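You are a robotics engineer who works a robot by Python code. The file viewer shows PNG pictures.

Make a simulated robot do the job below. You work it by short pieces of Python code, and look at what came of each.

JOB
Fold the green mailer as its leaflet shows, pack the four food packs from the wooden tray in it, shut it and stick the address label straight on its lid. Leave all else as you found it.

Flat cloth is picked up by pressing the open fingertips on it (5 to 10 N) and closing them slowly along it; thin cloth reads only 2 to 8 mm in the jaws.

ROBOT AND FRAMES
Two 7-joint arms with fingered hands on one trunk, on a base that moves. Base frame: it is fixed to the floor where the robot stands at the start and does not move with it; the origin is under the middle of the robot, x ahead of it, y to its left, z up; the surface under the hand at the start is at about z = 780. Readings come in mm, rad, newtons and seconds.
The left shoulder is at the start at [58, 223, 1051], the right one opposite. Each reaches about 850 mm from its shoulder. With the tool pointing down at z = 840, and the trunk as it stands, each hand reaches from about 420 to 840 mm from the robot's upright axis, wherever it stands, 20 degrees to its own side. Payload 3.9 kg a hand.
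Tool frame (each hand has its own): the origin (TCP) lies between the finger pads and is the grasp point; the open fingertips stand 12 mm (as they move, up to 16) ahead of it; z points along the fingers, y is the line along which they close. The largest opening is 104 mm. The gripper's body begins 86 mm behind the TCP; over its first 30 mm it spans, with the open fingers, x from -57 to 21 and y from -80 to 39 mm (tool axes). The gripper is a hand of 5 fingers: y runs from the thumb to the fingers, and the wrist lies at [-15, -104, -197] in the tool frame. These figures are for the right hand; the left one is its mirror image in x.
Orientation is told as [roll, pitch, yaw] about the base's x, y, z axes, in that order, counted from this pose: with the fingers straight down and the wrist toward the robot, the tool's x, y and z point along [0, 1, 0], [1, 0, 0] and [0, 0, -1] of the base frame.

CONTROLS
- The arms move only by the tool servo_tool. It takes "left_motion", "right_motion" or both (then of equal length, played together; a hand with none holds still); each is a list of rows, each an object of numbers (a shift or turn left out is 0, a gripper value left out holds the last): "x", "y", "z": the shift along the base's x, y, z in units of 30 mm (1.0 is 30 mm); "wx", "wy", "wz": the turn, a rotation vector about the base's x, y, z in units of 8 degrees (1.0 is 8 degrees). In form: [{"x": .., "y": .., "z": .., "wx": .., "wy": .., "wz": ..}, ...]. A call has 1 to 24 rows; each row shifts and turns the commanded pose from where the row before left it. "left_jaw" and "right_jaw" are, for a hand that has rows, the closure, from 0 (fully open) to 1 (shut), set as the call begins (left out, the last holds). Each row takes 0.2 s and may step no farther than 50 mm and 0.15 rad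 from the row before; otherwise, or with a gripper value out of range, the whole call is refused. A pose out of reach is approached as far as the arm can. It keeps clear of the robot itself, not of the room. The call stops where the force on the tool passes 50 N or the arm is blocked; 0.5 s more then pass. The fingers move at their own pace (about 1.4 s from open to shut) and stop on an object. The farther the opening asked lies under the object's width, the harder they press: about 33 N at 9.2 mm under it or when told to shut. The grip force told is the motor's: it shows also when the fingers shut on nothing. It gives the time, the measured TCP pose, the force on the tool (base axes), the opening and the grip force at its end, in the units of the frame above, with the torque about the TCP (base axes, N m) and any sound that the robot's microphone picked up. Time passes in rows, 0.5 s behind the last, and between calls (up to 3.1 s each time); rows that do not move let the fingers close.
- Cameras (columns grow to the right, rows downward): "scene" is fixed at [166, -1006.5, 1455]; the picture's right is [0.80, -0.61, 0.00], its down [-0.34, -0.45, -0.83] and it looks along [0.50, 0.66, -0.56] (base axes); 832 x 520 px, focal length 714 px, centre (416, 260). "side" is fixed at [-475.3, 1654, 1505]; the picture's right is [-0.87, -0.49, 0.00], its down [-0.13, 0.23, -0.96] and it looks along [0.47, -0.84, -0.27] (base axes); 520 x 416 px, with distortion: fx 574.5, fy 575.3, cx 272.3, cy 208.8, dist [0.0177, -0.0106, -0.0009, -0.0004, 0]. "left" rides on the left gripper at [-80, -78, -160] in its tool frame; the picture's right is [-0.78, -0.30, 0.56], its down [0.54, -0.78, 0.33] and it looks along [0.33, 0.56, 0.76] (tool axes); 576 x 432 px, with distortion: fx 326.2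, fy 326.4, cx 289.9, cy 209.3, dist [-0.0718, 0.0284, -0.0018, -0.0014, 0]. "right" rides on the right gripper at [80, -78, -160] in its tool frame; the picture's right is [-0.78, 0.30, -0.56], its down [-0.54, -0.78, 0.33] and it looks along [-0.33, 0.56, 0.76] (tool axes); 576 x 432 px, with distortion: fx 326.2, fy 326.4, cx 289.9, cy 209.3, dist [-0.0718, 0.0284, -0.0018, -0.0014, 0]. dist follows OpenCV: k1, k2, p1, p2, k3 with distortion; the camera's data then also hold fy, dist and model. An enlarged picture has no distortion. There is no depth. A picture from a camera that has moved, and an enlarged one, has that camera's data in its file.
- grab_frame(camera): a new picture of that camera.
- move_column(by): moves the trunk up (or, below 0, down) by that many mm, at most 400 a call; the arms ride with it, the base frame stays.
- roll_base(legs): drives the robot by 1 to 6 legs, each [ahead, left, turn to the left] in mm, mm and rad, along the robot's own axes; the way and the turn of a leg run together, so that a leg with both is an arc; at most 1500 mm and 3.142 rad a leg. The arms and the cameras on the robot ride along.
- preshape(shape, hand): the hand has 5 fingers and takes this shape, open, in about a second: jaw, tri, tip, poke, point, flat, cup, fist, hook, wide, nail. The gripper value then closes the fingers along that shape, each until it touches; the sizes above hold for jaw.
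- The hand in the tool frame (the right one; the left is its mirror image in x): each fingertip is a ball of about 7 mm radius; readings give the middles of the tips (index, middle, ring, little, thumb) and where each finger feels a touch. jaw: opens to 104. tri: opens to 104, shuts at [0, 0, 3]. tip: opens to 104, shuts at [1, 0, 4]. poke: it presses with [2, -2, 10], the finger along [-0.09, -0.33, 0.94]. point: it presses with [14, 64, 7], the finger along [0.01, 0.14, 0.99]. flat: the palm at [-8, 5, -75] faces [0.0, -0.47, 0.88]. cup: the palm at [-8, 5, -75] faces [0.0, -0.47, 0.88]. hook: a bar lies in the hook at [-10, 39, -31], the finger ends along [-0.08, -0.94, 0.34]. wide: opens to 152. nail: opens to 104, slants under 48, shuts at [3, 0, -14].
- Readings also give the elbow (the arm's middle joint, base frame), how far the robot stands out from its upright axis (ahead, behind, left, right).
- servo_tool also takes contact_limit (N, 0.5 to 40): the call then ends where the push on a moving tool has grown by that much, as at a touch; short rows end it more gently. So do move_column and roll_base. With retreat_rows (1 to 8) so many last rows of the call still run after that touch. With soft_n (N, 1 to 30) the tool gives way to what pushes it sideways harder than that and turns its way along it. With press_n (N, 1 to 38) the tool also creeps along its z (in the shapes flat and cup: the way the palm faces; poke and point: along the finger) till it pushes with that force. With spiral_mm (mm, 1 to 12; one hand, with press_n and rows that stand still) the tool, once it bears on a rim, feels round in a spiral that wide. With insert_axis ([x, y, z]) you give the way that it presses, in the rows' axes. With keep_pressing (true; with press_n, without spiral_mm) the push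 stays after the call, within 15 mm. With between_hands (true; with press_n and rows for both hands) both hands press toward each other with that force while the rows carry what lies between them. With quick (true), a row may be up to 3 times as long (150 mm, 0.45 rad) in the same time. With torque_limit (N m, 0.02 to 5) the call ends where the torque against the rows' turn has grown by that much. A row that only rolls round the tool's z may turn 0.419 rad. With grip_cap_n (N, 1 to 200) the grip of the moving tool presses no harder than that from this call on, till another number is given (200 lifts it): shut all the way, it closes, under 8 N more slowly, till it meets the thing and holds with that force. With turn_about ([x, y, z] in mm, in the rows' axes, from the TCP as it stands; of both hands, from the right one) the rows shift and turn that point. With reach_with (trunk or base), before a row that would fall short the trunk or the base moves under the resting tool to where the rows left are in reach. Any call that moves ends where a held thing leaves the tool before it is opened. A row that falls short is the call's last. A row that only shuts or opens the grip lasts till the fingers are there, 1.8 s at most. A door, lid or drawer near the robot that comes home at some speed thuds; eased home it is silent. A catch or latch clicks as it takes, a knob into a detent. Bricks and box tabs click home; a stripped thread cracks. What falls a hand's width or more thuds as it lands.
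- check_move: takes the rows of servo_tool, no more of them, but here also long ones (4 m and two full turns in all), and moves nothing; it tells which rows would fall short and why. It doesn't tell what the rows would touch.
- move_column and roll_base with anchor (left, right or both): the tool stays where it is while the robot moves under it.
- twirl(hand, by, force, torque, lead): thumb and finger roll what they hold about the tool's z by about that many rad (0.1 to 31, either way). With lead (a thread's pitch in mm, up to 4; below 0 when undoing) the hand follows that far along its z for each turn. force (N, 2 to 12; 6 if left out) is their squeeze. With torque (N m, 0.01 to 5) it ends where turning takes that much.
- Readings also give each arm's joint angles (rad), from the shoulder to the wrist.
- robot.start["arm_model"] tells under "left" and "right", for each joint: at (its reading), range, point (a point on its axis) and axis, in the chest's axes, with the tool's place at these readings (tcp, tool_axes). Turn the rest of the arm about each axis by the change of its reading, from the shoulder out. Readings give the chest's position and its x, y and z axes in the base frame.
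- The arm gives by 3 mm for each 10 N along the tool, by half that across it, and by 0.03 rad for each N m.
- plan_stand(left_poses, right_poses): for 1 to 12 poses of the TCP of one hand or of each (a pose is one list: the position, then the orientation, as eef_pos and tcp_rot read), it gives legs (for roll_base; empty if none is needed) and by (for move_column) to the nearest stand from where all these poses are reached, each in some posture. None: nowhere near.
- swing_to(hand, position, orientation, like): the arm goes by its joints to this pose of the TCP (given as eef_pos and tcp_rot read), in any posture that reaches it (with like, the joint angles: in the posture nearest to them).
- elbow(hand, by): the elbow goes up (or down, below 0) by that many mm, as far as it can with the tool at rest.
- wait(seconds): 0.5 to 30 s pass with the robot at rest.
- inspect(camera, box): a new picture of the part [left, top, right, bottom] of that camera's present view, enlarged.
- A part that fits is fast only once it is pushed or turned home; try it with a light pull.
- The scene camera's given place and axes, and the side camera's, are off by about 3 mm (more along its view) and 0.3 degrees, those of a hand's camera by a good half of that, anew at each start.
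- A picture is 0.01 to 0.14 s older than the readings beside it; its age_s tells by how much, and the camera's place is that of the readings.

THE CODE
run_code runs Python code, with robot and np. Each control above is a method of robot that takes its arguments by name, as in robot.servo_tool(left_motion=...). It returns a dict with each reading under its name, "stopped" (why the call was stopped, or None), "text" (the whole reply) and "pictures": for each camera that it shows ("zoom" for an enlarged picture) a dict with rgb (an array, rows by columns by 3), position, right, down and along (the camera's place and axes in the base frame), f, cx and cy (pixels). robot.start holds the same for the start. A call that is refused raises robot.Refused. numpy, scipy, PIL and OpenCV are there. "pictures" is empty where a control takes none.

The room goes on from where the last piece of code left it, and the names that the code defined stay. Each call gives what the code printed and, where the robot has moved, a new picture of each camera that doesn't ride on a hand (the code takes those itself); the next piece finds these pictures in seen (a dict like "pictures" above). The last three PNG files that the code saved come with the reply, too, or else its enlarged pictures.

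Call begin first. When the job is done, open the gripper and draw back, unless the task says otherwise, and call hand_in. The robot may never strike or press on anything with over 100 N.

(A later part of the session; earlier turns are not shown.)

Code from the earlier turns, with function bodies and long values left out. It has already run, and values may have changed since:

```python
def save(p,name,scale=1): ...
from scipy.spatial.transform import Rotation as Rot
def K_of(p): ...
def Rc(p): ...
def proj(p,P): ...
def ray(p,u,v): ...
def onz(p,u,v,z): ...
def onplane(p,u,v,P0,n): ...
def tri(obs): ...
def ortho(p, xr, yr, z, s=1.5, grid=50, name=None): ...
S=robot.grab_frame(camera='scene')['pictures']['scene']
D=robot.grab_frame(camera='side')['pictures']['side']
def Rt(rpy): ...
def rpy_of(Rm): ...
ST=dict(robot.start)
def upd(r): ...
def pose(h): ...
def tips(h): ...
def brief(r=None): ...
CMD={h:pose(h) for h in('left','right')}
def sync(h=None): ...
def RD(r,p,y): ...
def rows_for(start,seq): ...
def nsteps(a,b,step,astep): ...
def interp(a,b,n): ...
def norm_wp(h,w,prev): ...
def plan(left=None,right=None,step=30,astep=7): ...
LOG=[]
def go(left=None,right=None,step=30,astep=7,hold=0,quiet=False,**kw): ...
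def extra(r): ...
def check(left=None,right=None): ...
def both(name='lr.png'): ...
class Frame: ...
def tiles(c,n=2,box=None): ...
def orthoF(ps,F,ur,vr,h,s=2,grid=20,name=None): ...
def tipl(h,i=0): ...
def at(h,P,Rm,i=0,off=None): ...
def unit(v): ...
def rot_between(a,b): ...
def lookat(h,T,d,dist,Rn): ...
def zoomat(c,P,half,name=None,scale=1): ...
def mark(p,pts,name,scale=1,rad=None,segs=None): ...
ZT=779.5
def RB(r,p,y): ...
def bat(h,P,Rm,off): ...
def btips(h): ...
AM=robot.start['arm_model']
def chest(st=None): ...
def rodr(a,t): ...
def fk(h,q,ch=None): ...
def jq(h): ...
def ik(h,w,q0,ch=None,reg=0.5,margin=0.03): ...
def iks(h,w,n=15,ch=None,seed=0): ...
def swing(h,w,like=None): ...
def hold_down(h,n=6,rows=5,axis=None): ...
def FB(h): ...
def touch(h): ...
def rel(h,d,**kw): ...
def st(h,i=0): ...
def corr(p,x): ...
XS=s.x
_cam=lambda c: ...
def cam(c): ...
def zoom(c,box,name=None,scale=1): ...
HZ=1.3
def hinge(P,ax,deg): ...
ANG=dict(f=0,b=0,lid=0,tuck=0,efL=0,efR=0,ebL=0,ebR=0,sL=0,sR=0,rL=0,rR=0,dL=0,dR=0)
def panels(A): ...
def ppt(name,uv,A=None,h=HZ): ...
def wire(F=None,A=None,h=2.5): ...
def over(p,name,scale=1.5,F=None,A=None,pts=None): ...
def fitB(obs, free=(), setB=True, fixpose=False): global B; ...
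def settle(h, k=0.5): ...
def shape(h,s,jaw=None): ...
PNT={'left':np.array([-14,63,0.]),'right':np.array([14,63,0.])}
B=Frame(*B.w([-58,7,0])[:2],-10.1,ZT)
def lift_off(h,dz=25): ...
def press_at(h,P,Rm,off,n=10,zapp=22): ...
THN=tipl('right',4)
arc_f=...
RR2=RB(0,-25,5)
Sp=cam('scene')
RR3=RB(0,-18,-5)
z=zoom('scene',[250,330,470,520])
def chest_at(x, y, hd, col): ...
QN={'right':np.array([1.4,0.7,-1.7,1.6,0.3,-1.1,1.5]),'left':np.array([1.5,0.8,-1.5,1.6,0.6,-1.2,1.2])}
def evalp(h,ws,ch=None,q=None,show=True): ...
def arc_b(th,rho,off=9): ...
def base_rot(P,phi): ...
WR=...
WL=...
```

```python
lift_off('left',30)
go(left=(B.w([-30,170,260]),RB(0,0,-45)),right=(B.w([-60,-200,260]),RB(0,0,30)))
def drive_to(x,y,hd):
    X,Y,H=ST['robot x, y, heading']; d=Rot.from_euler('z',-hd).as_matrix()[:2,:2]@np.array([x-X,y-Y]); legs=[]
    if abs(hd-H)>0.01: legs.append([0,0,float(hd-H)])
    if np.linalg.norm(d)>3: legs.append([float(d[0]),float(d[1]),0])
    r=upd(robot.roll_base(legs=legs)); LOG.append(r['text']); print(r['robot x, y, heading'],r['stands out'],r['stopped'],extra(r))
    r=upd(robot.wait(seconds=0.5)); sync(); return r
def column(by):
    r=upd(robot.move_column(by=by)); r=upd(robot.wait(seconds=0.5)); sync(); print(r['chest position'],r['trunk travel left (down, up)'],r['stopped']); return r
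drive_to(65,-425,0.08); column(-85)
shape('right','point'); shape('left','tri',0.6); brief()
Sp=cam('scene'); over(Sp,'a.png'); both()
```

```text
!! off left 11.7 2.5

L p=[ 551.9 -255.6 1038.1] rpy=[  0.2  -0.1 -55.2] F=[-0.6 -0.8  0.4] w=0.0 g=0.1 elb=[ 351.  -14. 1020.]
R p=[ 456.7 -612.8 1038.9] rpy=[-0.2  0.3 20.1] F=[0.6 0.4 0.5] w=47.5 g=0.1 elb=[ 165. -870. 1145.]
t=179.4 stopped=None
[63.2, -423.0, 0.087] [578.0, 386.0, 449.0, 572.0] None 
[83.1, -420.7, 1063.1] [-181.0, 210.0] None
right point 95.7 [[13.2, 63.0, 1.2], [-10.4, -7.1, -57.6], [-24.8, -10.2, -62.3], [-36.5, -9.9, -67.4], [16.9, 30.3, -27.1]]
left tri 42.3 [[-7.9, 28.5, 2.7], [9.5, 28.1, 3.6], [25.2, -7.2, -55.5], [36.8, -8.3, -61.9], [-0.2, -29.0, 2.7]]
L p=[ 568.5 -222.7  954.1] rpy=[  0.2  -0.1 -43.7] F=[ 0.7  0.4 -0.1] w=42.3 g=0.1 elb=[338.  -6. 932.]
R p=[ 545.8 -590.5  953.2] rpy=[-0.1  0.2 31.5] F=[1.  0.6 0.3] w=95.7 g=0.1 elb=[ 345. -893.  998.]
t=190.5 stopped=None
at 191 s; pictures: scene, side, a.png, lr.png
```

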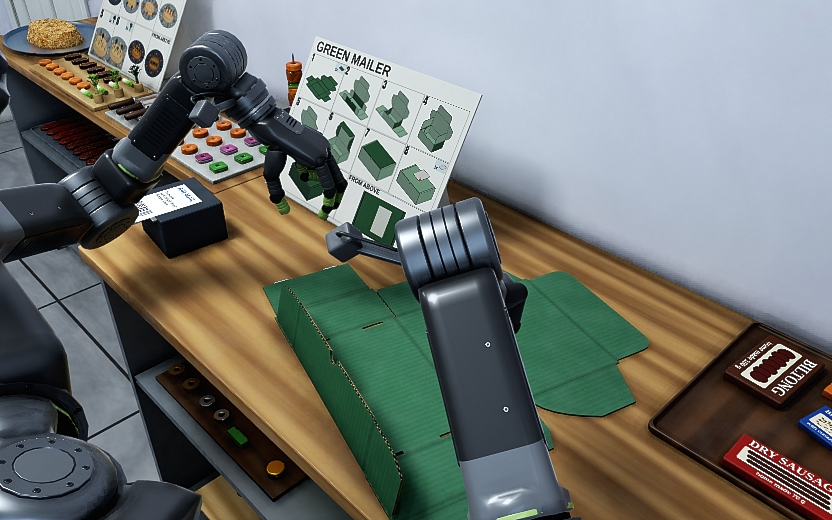

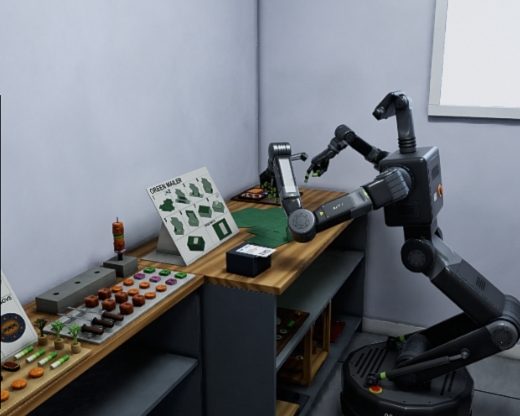

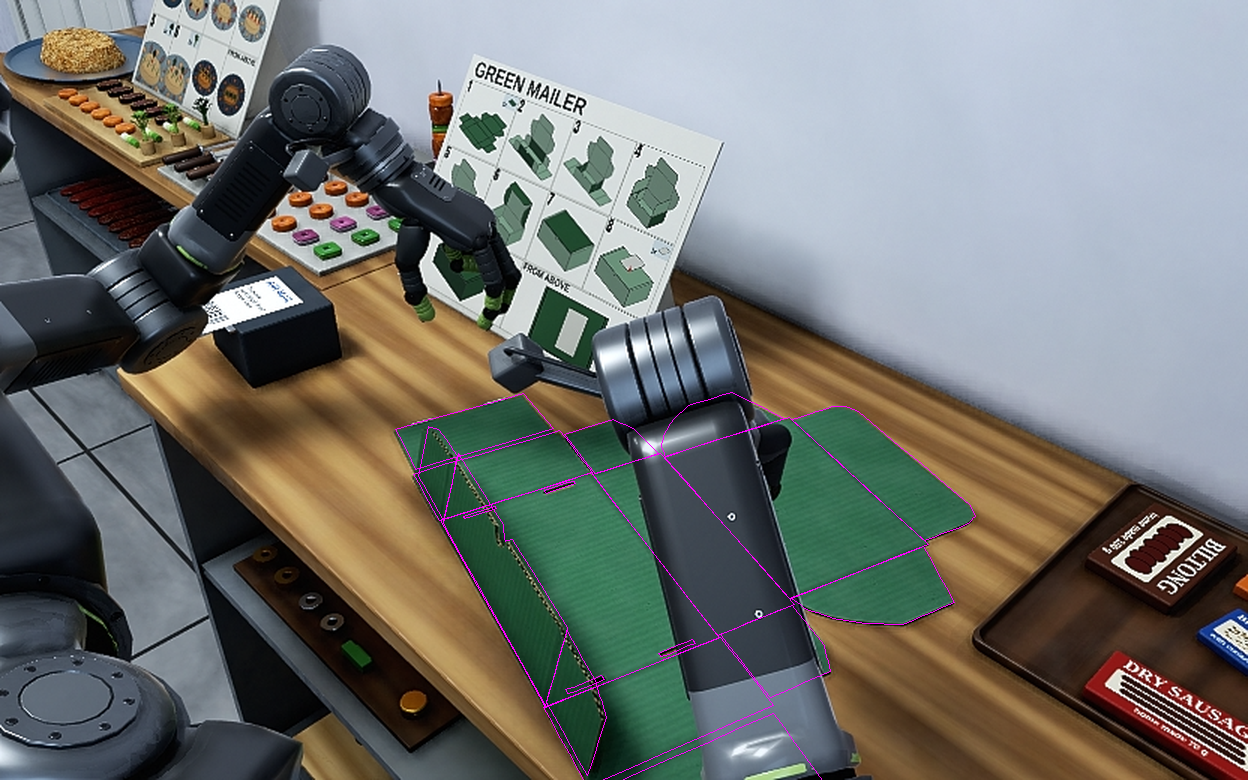

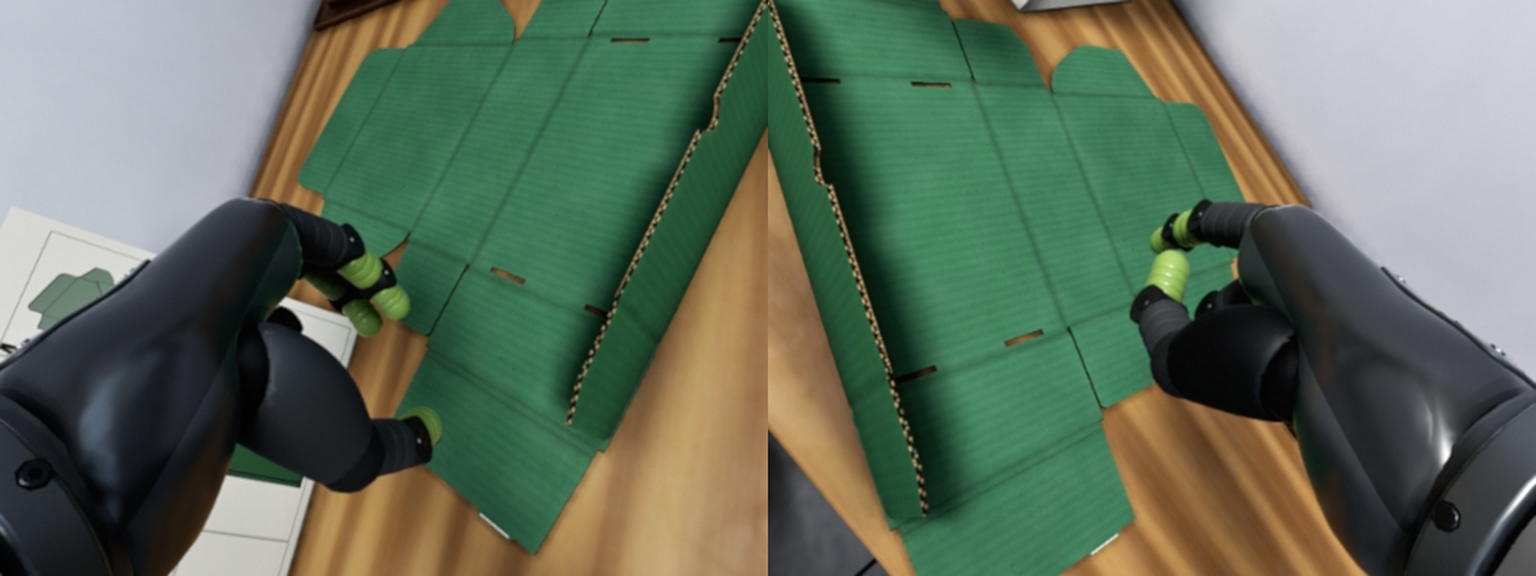

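```python
ANG['f']=105
Sc=corr(S,XS)
def zs(u,v): return (100+ (u/1.3)/4.73+ -13, 160+(v/1.3)/4.73)
print('dispenser foot',[onz(Sc,u,v,ZT) for u,v in[(167,260),(229,237),(143,230)]])
print('label',[tri([(Sc,a,b),(D,c,d)])[0] for a,b,c,d in[(119.5,204,276.4,249.7),(135,222.5,266,256.7),(184,185,235.8,251)]])
def clear(h,q=None,ch=None):
    pts=fk(h,jq(h) if q is None else q,ch)[2]
    P=np.vstack([np.linspace(pts[1],pts[3],8),np.linspace(pts[3],pts[5],8)])
    lo=np.array([395,35,779]); hi=np.array([560,160,860])
    d_lab=np.min(np.linalg.norm(np.maximum(np.maximum(lo-P,P-hi),0),axis=1))-62
    ontab=P[:,0]>(349-0.121*P[:,1]-50); d_tab=np.min(np.where(ontab,P[:,2]-ZT,999))-62
    LB=np.array([[746,-238,789],[692,180,789],[894,-219,1049.]]); g=np.array([LB[0]+a*(LB[1]-LB[0])+b*(LB[2]-LB[0]) for a in np.linspace(0,1,15) for b in np.linspace(0,1,12)])
    d_leaf=np.min(np.linalg.norm(P[:,None]-g[None],axis=2))-62
    d_wall=np.min(P[:,1]-(-1105+(P[:,0]-490)*0.121))-62
    return dict(label=round(d_lab),table=round(d_tab),leaflet=round(d_leaf),wall=round(d_wall))
def elbow(h,by):
    r=upd(robot.elbow(hand=h,by=by)); print(h,'elbow',r[h+'_elbow'],clear(h),extra(r))
print(clear('left'),clear('right'))
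elbow('left',110)
RRp=RB(0,-5,80)
go(right=bat('right',[122,-60,90],RRp,PNT['right']),quiet=True)
press_at('right',[122,-60],RRp,PNT['right'],18)
def pinch_f(a,phi,v=35,rho=62):
    t=np.radians(a); return base_rot([-79-rho*np.cos(t),v,HZ+rho*np.sin(t)],phi)
PIN=np.array([0,0,3.])
ws=[bat('left',pinch_f(105,0)+[8,0,60],RB(0,0,0),PIN),bat('left',pinch_f(105,0),RB(0,3,0),PIN),bat('left',pinch_f(92,20),RB(0,8,0),PIN),bat('left',pinch_f(88,48),RB(0,22,0),PIN)]
print(check(left=ws)); evalp('left',ws,q=jq('left'))
```

```text
dispenser foot [array([434. ,  35.4, 779.5]), array([548.5,  39.5, 779.5]), array([435.7, 154.4, 779.5])]
label [array([391.7,  87.5, 875.1]), array([417.9,  93.1, 839.5]), array([518.4, 129.8, 857.1])]
{'label': 38, 'table': 92, 'leaflet': 319, 'wall': 896} {'label': 685, 'table': 223, 'leaflet': 541, 'wall': 174}
left elbow [303.8, 60.7, 1038.8] {'label': 139, 'table': 198, 'leaflet': 319, 'wall': 895} 
right_touch: [[13.8, 62.2, 4.3], -, -, -, -]
stopped in row 7 (right hand): the force on the tool changed by as much as was asked; the commanded pose now lies on the row's line, as far along as the tool got
hold right [122.8 -59.    8. ] [-1.54, -3.5, 12.6] left_mean force: [-0.04, 0.01, 0.02] | right_mean force: [-1.54, -3.5, 12.6] | right_still pressing with: 18 | right_touch: [[14.9, 64.8, 3.9], -, -, -, -]
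every row is in reach
left fingertips at the last pose, as now bent (base frame): [[598.0, -408.0, 929.0], [601.0, -391.0, 929.0], [594.0, -374.0, 997.0], [597.0, -362.0, 1004.0], [548.0, -391.0, 951.0]]
   l err 0.0 marg 0.27 [1.55, 0.41, -1.25, 2.13, 0.92, -1.74, 1.29] elb [ 396.  -60. 1011.] wr [ 402. -349. 1101.]
   l err 0.0 marg 0.34 [1.45, 0.43, -1.33, 2.13, 0.83, -1.67, 1.3] elb [387. -54. 979.] wr [ 405. -349. 1046.]
   l err 0.0 marg 0.27 [1.55, 0.37, -1.23, 1.99, 1.04, -1.74, 1.21] elb [ 401.  -70. 1010.] wr [ 439. -356. 1105.]
   l err 0.0 marg 0.19 [1.68, 0.18, -1.15, 1.44, 1.24, -1.82, 0.9] elb [ 423. -129. 1050.] wr [ 555. -376. 1166.]
at 199 s; pictures: scene, side
```

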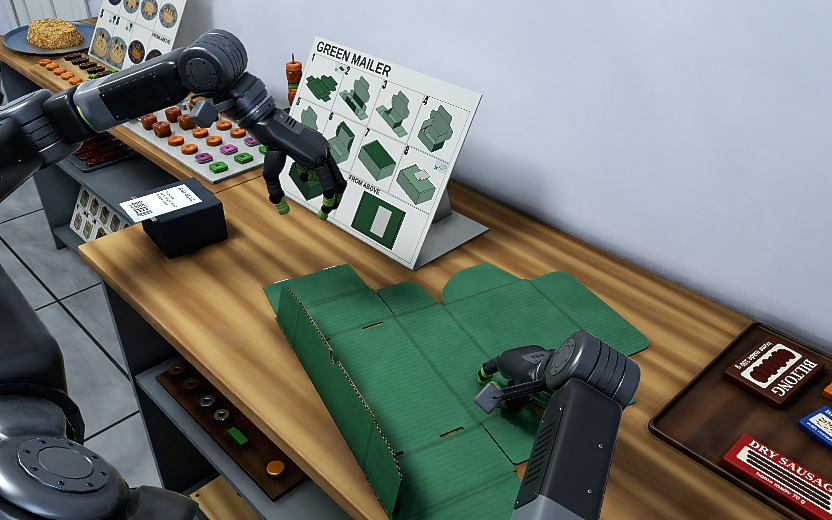

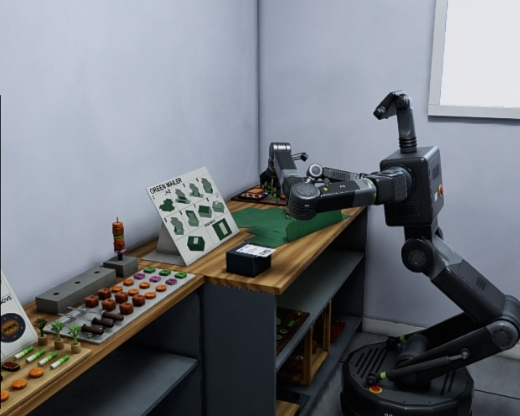

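```python
go(left=ws[0],quiet=True); settle('left')
go(left=ws[1],step=10,contact_limit=4,quiet=True); st('left')
r=go(left=ws[1],hold=6,left_jaw=1.0,grip_cap_n=12,quiet=True); st('left'); print(ST['left_width'],ST['left_finger_force'])
for a,phi,pit in [(100,8,4),(95,16,6),(91,26,11),(89,36,16),(88,45,21)]:
    go(left=bat('left',pinch_f(a,phi),RB(0,pit,0),PIN),step=8,hold=2,quiet=True); print(phi,ST['left_width'],end=' '); st('left'); st('right')
    if ST['stopped'] or np.linalg.norm(FB('left'))>12: break
both(); zoom('side',[220,140,400,284],'a.png',2)
```

```text
l tip [-34.3  26.5  59.5] loc [-7.9 28.5  2.7] F [-0.1 -0.2  0.1]  
l tip [-58.8  26.   60.5] loc [-8.   4.1  3.2] F [-0.2 -0.2 -0. ] [[-8.7, -1.3, 1.5], [9.6, 0.0, 3.6], -, -, [0.4, -4.0, 3.8]] 
2.5 12.2
8 2.8 l tip [-53.8  27.1  81.2] loc [-6.9  4.9  3. ] F [-0.4 -0.2 -1.3] [[-7.4, 0.6, 2.3], [9.2, -1.2, 2.5], -, -, [0.0, -4.0, 3.0]] 
r tip [123.8 -59.2   7.4] loc [13.7 62.3  0. ] F [-1.4  0.  17.5] [[15.1, 63.8, 4.9], -, -, -, -] 
16 2.7 l tip [-45.2  28.1 102.4] loc [-6.9  4.9  3. ] F [-0.4 -0.5 -1.8] [[-6.7, 0.0, 2.1], [10.3, -1.1, 4.0], -, -, [-0.1, -3.9, 3.3]] 
r tip [123.  -58.2   8.6] loc [14.3 63.3 -1.6] F [-2.   0.4 16.6] [[17.0, 66.1, 4.5], -, -, -, -] 
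26 1.0 l tip [-29.4  27.4 125.2] loc [-6.9  4.9  3. ] F [-0.7  1.4 -2.4] [[-7.1, -0.1, 2.6], [8.4, -1.2, 1.7], -, -, [0.0, -3.7, 4.1]] 
r tip [123.8 -58.4   7.3] loc [13.5 62.8  0.1] F [-1.5 -0.1 17.3] [[15.8, 64.2, 5.0], -, -, -, -] 
36 1.0 l tip [ -8.8  27.  144.9] loc [-6.9  4.9  3. ] F [-1.   2.  -2.3] [[-7.7, -0.2, 0.8], [7.9, -0.5, 1.7], -, -, [-0.8, -4.3, 2.8]] 
r tip [123.9 -58.4   7.3] loc [13.5 62.8  0.1] F [-2.   0.3 18.3] [[16.0, 66.0, 5.1], -, -, -, -] 
45 1.1 l tip [ 12.9  27.6 158.2] loc [-7.6  4.   3.2] F [-1.2  1.2 -1.9] [[-8.6, -1.1, 1.3], [10.6, -0.2, 1.6], -, -, [1.0, -3.7, 3.8]] 
r tip [123.9 -58.5   7.3] loc [13.5 62.8  0.1] F [-1.8 -0.3 18.2] [[16.6, 65.2, 5.2], -, -, -, -]
at 215 s; pictures: scene, side, lr.png, a.png
```

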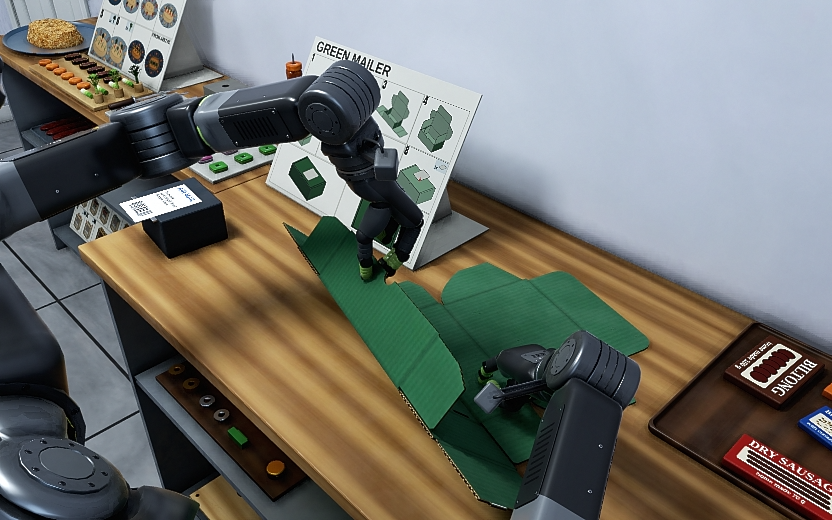

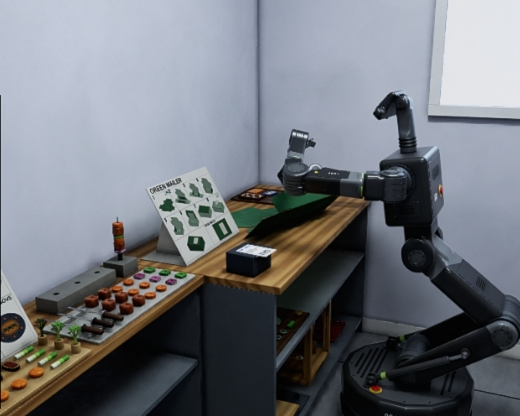

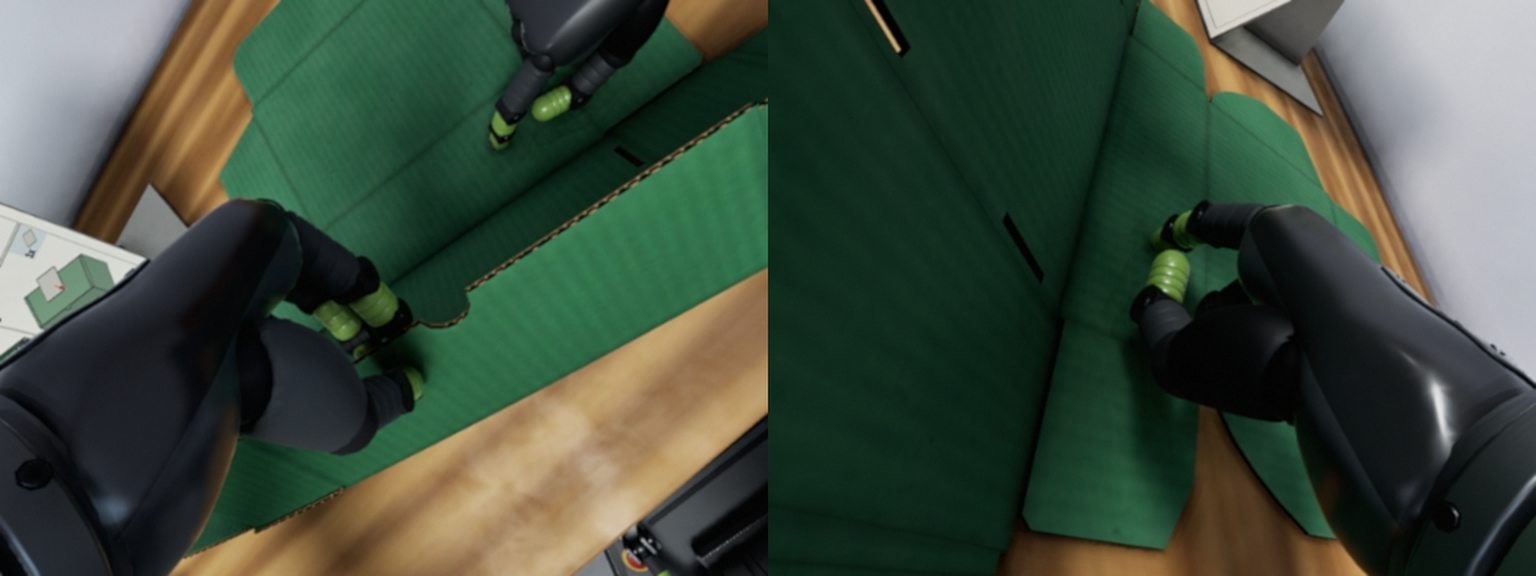

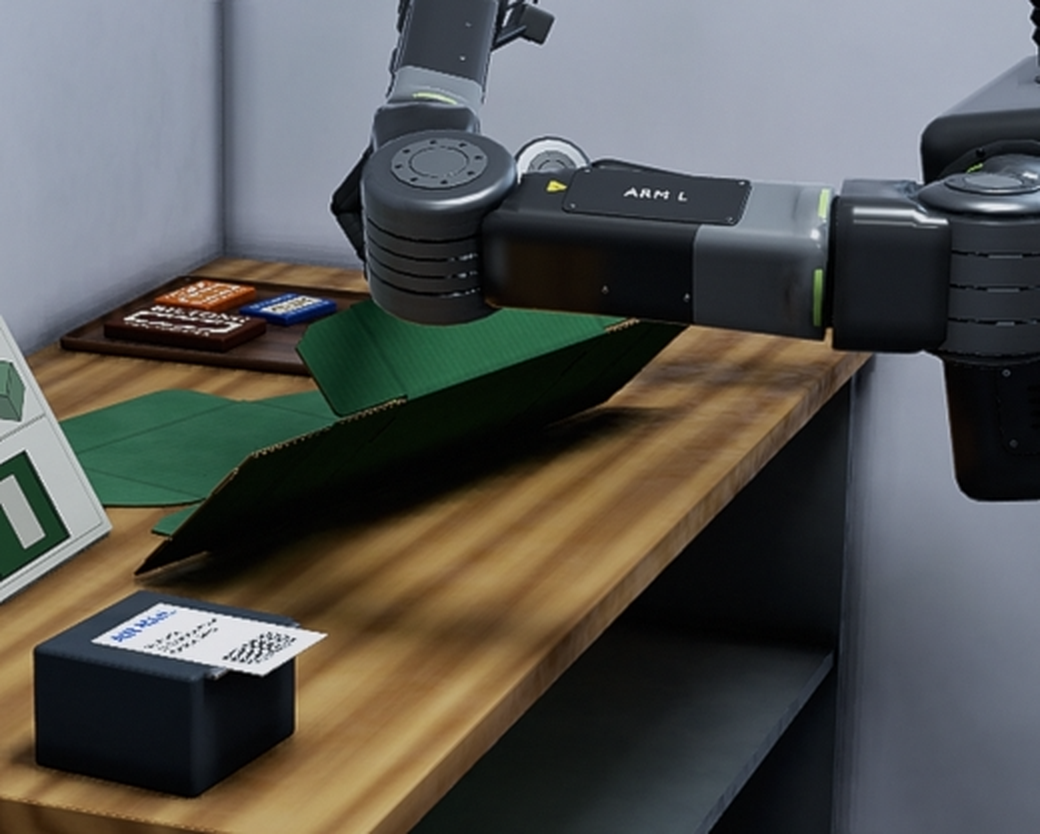

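```python
go(left=bat('left',pinch_f(88,48),RB(0,22,0),PIN),step=8,hold=2,quiet=True); st('left')
for k in range(3):
    upd(robot.wait(seconds=9)); st('left')
lift_off('right',25)
go(right=[bat('right',[150,-100,110],RRp,PNT['right']),bat('right',[140,-290,170],RB(0,-5,60),PNT['right'])],step=20)
for a,phi,pit in [(90,36,15),(92,24,9),(93,12,4),(94,1,0)]:
    go(left=bat('left',pinch_f(a,phi),RB(0,pit,0),PIN),step=8,hold=1,quiet=True); print(phi,ST['left_width'],end=' '); st('left')
ANG.update(f=94,b=38)
Sp=cam('scene'); over(Sp,'a.png'); over(zoom('side',[200,150,380,294]),'b.png',2)
```

```text
l tip [ 20.2  25.9 160.4] loc [-7.6  4.   3.2] F [-1.8  1.2 -1.3] [[-7.0, 0.2, 0.6], [9.1, 0.3, 2.3], -, -, [1.1, -5.1, 4.5]] 
l tip [ 21.1  26.3 160.3] loc [-7.4  4.6  3.1] F [-1.3  0.5 -1.5] [[-6.8, 0.4, 0.9], [7.7, -0.9, 1.5], -, -, [1.2, -5.5, 4.8]] 
l tip [ 21.1  26.  160.3] loc [-7.4  4.6  3.1] F [-1.2 -0.2 -0.9] [[-7.2, -0.4, 1.0], [9.8, -0.7, 1.9], -, -, [0.9, -5.0, 4.1]] 
l tip [ 20.7  25.5 160.4] loc [-8.2  4.1  3. ] F [-1.1  0.2 -1.1] [[-8.3, -0.7, 0.8], [8.4, -1.6, 1.6], -, -, [-0.1, -5.4, 3.6]] 
!! off right 13.1 2.5
left_touch: [[-8.5, -1.1, 0.7], [10.1, -0.5, 1.5], -, -, [0.2, -5.8, 4.5]]
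L p=[ 576.2 -395.6  944.4] rpy=[  0.4  21.9 -10.1] F=[-0.1 -0.2 -0.5] w=2.3 g=12.1 elb=[ 424. -121. 1074.]
R p=[ 609.5 -792.7  943.5] rpy=[-0.1 -5.3 50.1] F=[ 0.3  0.4 -0.5] w=0.0 g=0.2 elb=[ 270. -938. 1007.]
t=248.0 stopped=None
left_touch: [[-8.4, -1.4, 2.3], [10.5, -1.1, 1.7], -, -, [0.0, -5.7, 4.6]]
36 2.4 l tip [ -8.3  25.8 143.6] loc [-8.6  3.8  3.1] F [ 1.   0.4 -1.5] [[-8.7, -0.7, 0.7], [10.3, -0.7, 2.1], -, -, [1.3, -4.7, 3.7]] 
24 2.4 l tip [-34.4  26.3 120.8] loc [-8.6  3.8  3.1] F [ 1.5 -0.8 -0.1] [[-8.1, -0.8, 2.6], [9.8, -2.8, 2.3], -, -, [0.6, -5.0, 2.9]] 
12 2.4 l tip [-55.8  27.   93.8] loc [-7.8  3.4  2.3] F [ 0.3 -0.6  0. ] [[-8.4, -1.1, 1.7], [9.9, -2.2, 2.3], -, -, [1.2, -5.3, 3.2]] 
1 2.4 l tip [-70.1  25.5  66. ] loc [-7.8  3.4  2.3] F [-0.1 -0.3 -0.2] [[-8.1, -1.6, 2.5], [8.9, -1.8, 2.9], -, -, [1.0, -4.6, 2.7]]
at 254 s; pictures: scene, side, a.png, b.png
```

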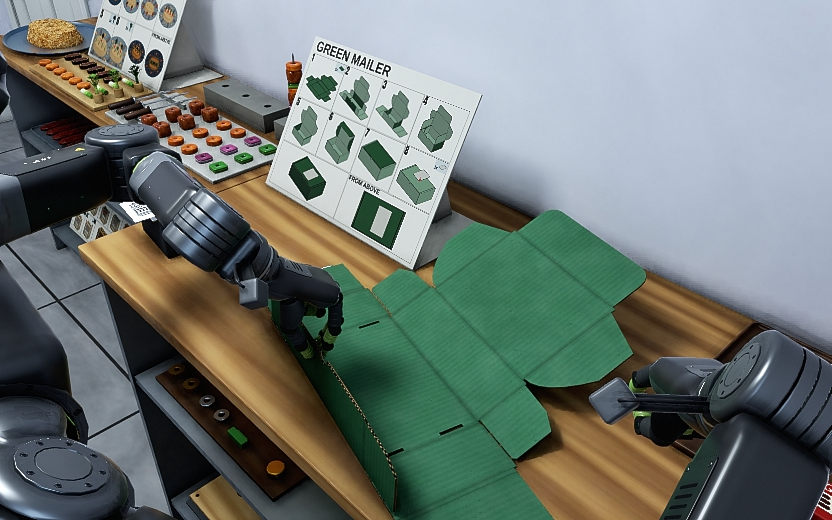

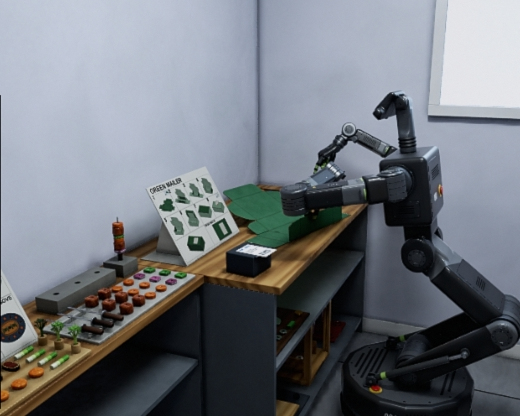

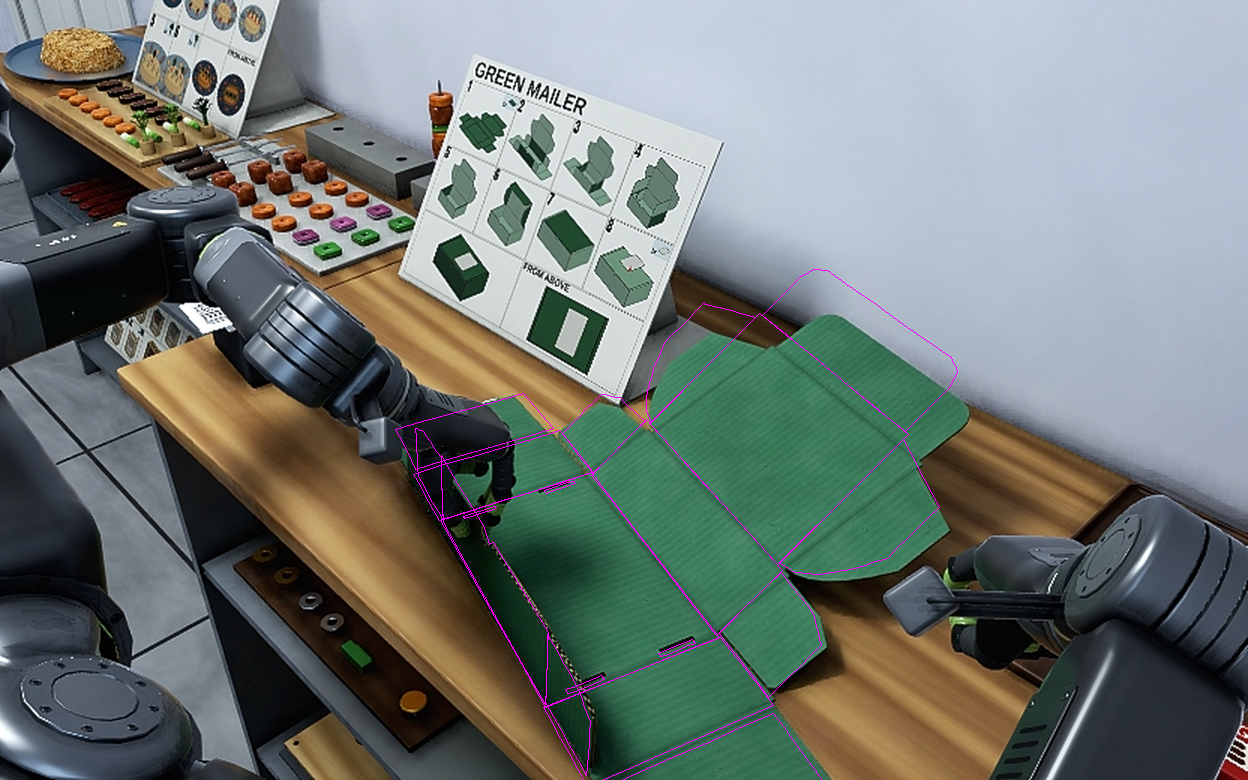

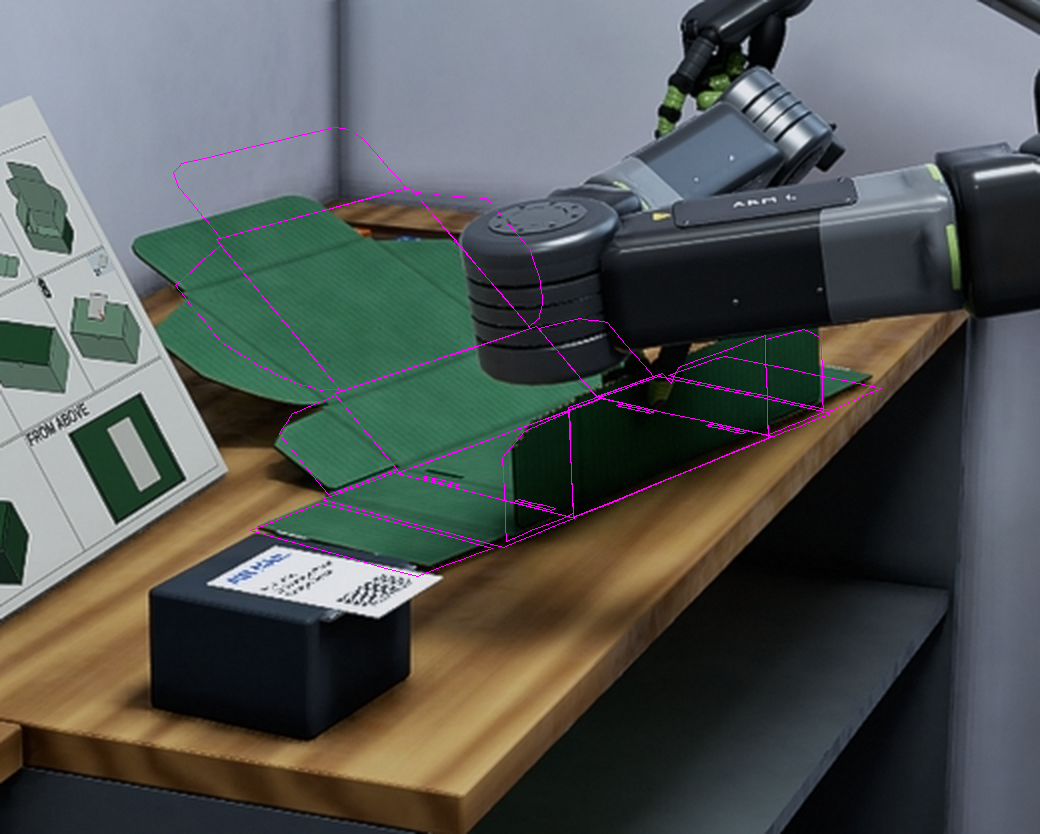

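```python
go(left=bat('left',pinch_f(94,0),RB(0,0,0),PIN),quiet=True)
go(left=CMD['left'],hold=3,left_jaw=0.65,quiet=True)
r=upd(robot.preshape(shape='nail',hand='right'))
go(left=(CMD['left'][0]+[0,0,70],CMD['left'][1]),right=CMD['right'],hold=1,right_jaw=0.54,quiet=True)
RLq=RB(14,-5,-80)
r=upd(robot.preshape(shape='point',hand='left'))
go(left=bat('left',[-28,-30,125],RLq,PNT['left']),quiet=True,grip_cap_n=200); settle('left'); print(clear('left'))
press_at('left',[-28,-30],RLq,PNT['left'],18,zapp=25); print(clear('left'))
print(ST['right_fingertips'])
ANG.update(f=94,b=30,lid=-4)
Rp=cam('right'); Sp=cam('scene'); over(Sp,'a.png'); over(Rp,'b.png',2)
```

```text
{'label': 109, 'table': 183, 'leaflet': 306, 'wall': 777}
left_touch: [[-15.8, 62.0, 6.3], -, -, -, -]
stopped in row 8 (left hand): the force on the tool changed by as much as was asked; the commanded pose now lies on the row's line, as far along as the tool got
hold left [-27.  -30.5   9.5] [-0.74, 4.75, 12.26] left_mean force: [-0.74, 4.75, 12.26] | left_still pressing with: 18 | left_touch: [[-16.3, 68.7, 3.5], -, -, -, -] | right_mean force: [-0.02, 0.09, -0.23]
{'label': 53, 'table': 117, 'leaflet': 240, 'wall': 785}
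[[1.4, 31.2, -14.4], [-8.9, -3.9, -47.5], [-24.7, -7.3, -54.7], [-37.3, -7.9, -62.0], [1.0, -31.1, -14.0]]
at 270 s; pictures: scene, side, a.png, b.png
```

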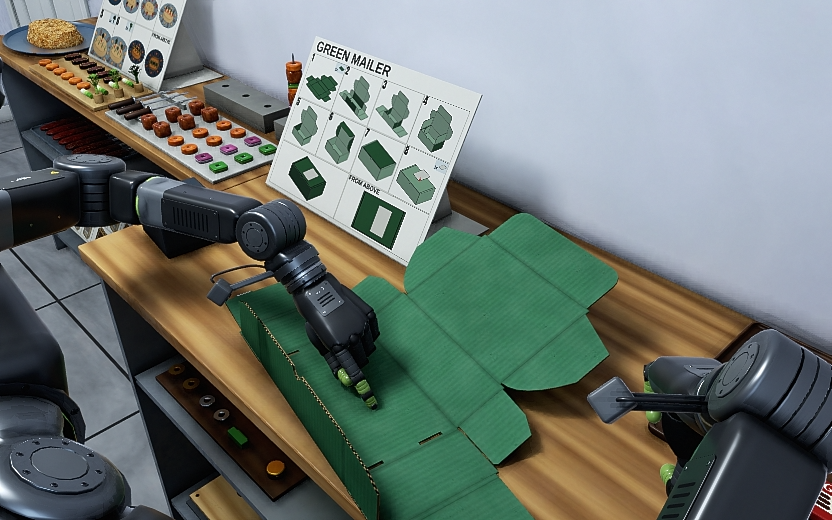

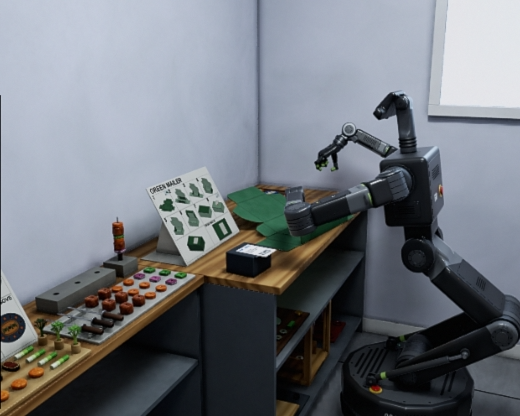

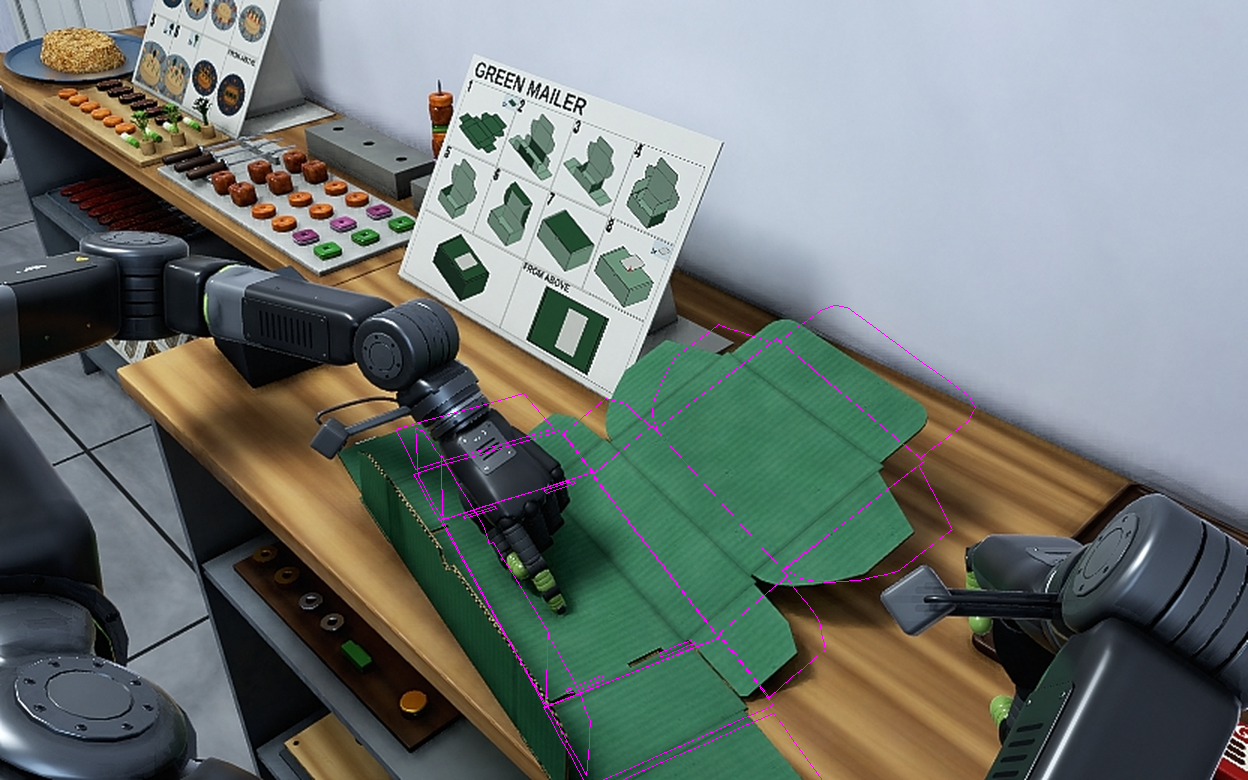

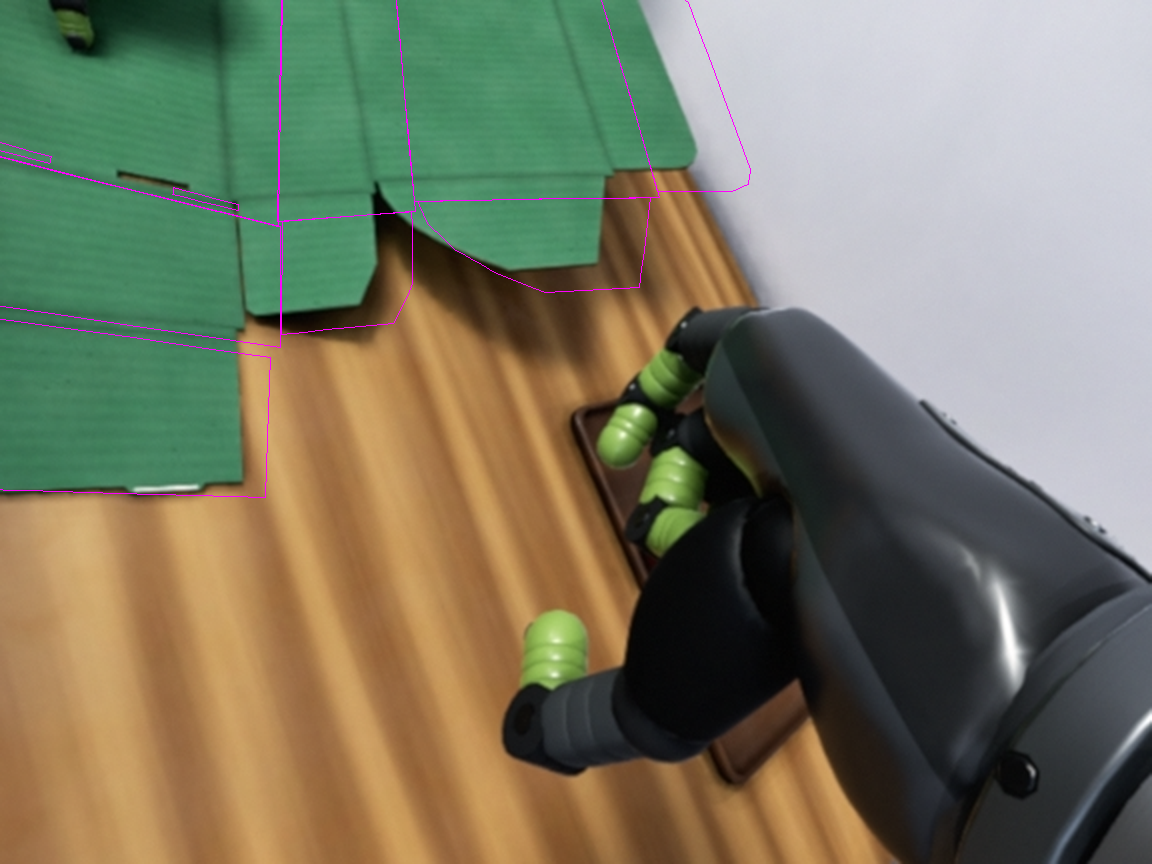

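```python
def px(u,v,s): return ((u+0.5)/s-0.5,(v+0.5)/s-0.5)
obs=[(Rp,'base',(42,-117.5),px(152,180,2)),(Rp,'rR',(73.5,-285),px(243,482,2)),(Rp,'dR',(225,-181.5),px(512,269,2)),(Rp,'dR',(282,-181.5),px(597,263,2)),(Rp,'lid',(311,-113),px(611,175,2)),(Rp,'lid',(157,-113),px(377,181,2)),
(Sp,'base',(42,-117.5),px(646,657,1.5)),(Sp,'dR',(282,-181.5),px(913,533,1.5)),(Sp,'dR',(225,-181.5),px(869,579,1.5)),(Sp,'lid',(157,-113),px(753,577,1.5)),(Sp,'lid',(157,113),px(610,440,1.5)),(Sp,'dL',(282,181.5),px(667,340,1.5)),(Sp,'f',(-157.5,10),px(438,549,1.5)),(Sp,'rL',(-73.5,285),px(339,452,1.5))]
Bold=B; fitB(obs,free=('f','b','lid')); print(Bold.l(B.o)); st('left')
for t in LOG[-9:]:
    print([l for l in t.split('\n') if l.startswith(('left_wrist','left_touch','left_eef','stopped'))])
over(Sp,'a.png'); over(cam('left'),'b.png',2)
```

```text
Frame(514.1,-420.7,-4.52,779.5) {'f': np.float64(89.6), 'b': np.float64(22.4), 'lid': np.float64(-0.7)} res mm [1.  0.6 3.5 1.3 0.7 4.1 1.9 3.5 5.4 1.8 1.6 1.3 1.3 1.5]
[-36.7  -1.    0. ]
l tip [  6.9 -30.3   9.5] loc [-13.   64.8  -1. ] F [-1.1  4.7 12.3] [[-16.3, 68.7, 3.5], -, -, -, -] 
['left_eef_pos: [498.5, -381.5, 875.8]', 'left_wrist_force: [0.2, -0.6, 0.0]', 'left_touch: [[-8.4, -1.1, 1.7], [9.9, -2.2, 2.3], -, -, [1.2, -5.3, 3.2]]']
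['left_eef_pos: [484.0, -380.4, 847.8]', 'left_wrist_force: [-0.2, -0.3, -0.2]', 'left_touch: [[-8.1, -1.6, 2.5], [8.9, -1.8, 2.9], -, -, [1.0, -4.6, 2.7]]']
['left_eef_pos: [483.1, -379.6, 845.9]', 'left_wrist_force: [0.7, 0.0, 0.1]', 'left_touch: [[-7.6, -2.1, 1.5], [10.6, -2.0, 3.5], -, -, [1.2, -4.6, 3.3]]']
['left_eef_pos: [483.1, -379.6, 846.0]', 'left_wrist_force: [0.4, -0.1, 0.1]']
['left_eef_pos: [483.7, -379.3, 914.8]', 'left_wrist_force: [0.5, 0.4, 0.4]']
['left_eef_pos: [530.4, -389.2, 902.8]', 'left_wrist_force: [-0.4, -0.9, 0.8]']
['left_eef_pos: [531.7, -388.9, 801.5]', 'left_wrist_force: [0.0, -0.4, 0.3]']
['left_eef_pos: [531.1, -387.5, 786.1]', 'left_wrist_force: [0.3, 0.2, 1.5]', 'left_touch: [[-15.8, 62.0, 6.3], -, -, -, -]', "stopped in row 8 (left hand): the force on the tool changed by as much as was asked; the commanded pose now lies on the row's line, as far along as the tool got"]
['left_eef_pos: [531.6, -386.9, 782.8]', 'left_wrist_force: [-1.6, 6.3, 16.9]', 'left_touch: [[-16.3, 68.7, 3.5], -, -, -, -]']
at 270 s; pictures: a.png, b.png
```

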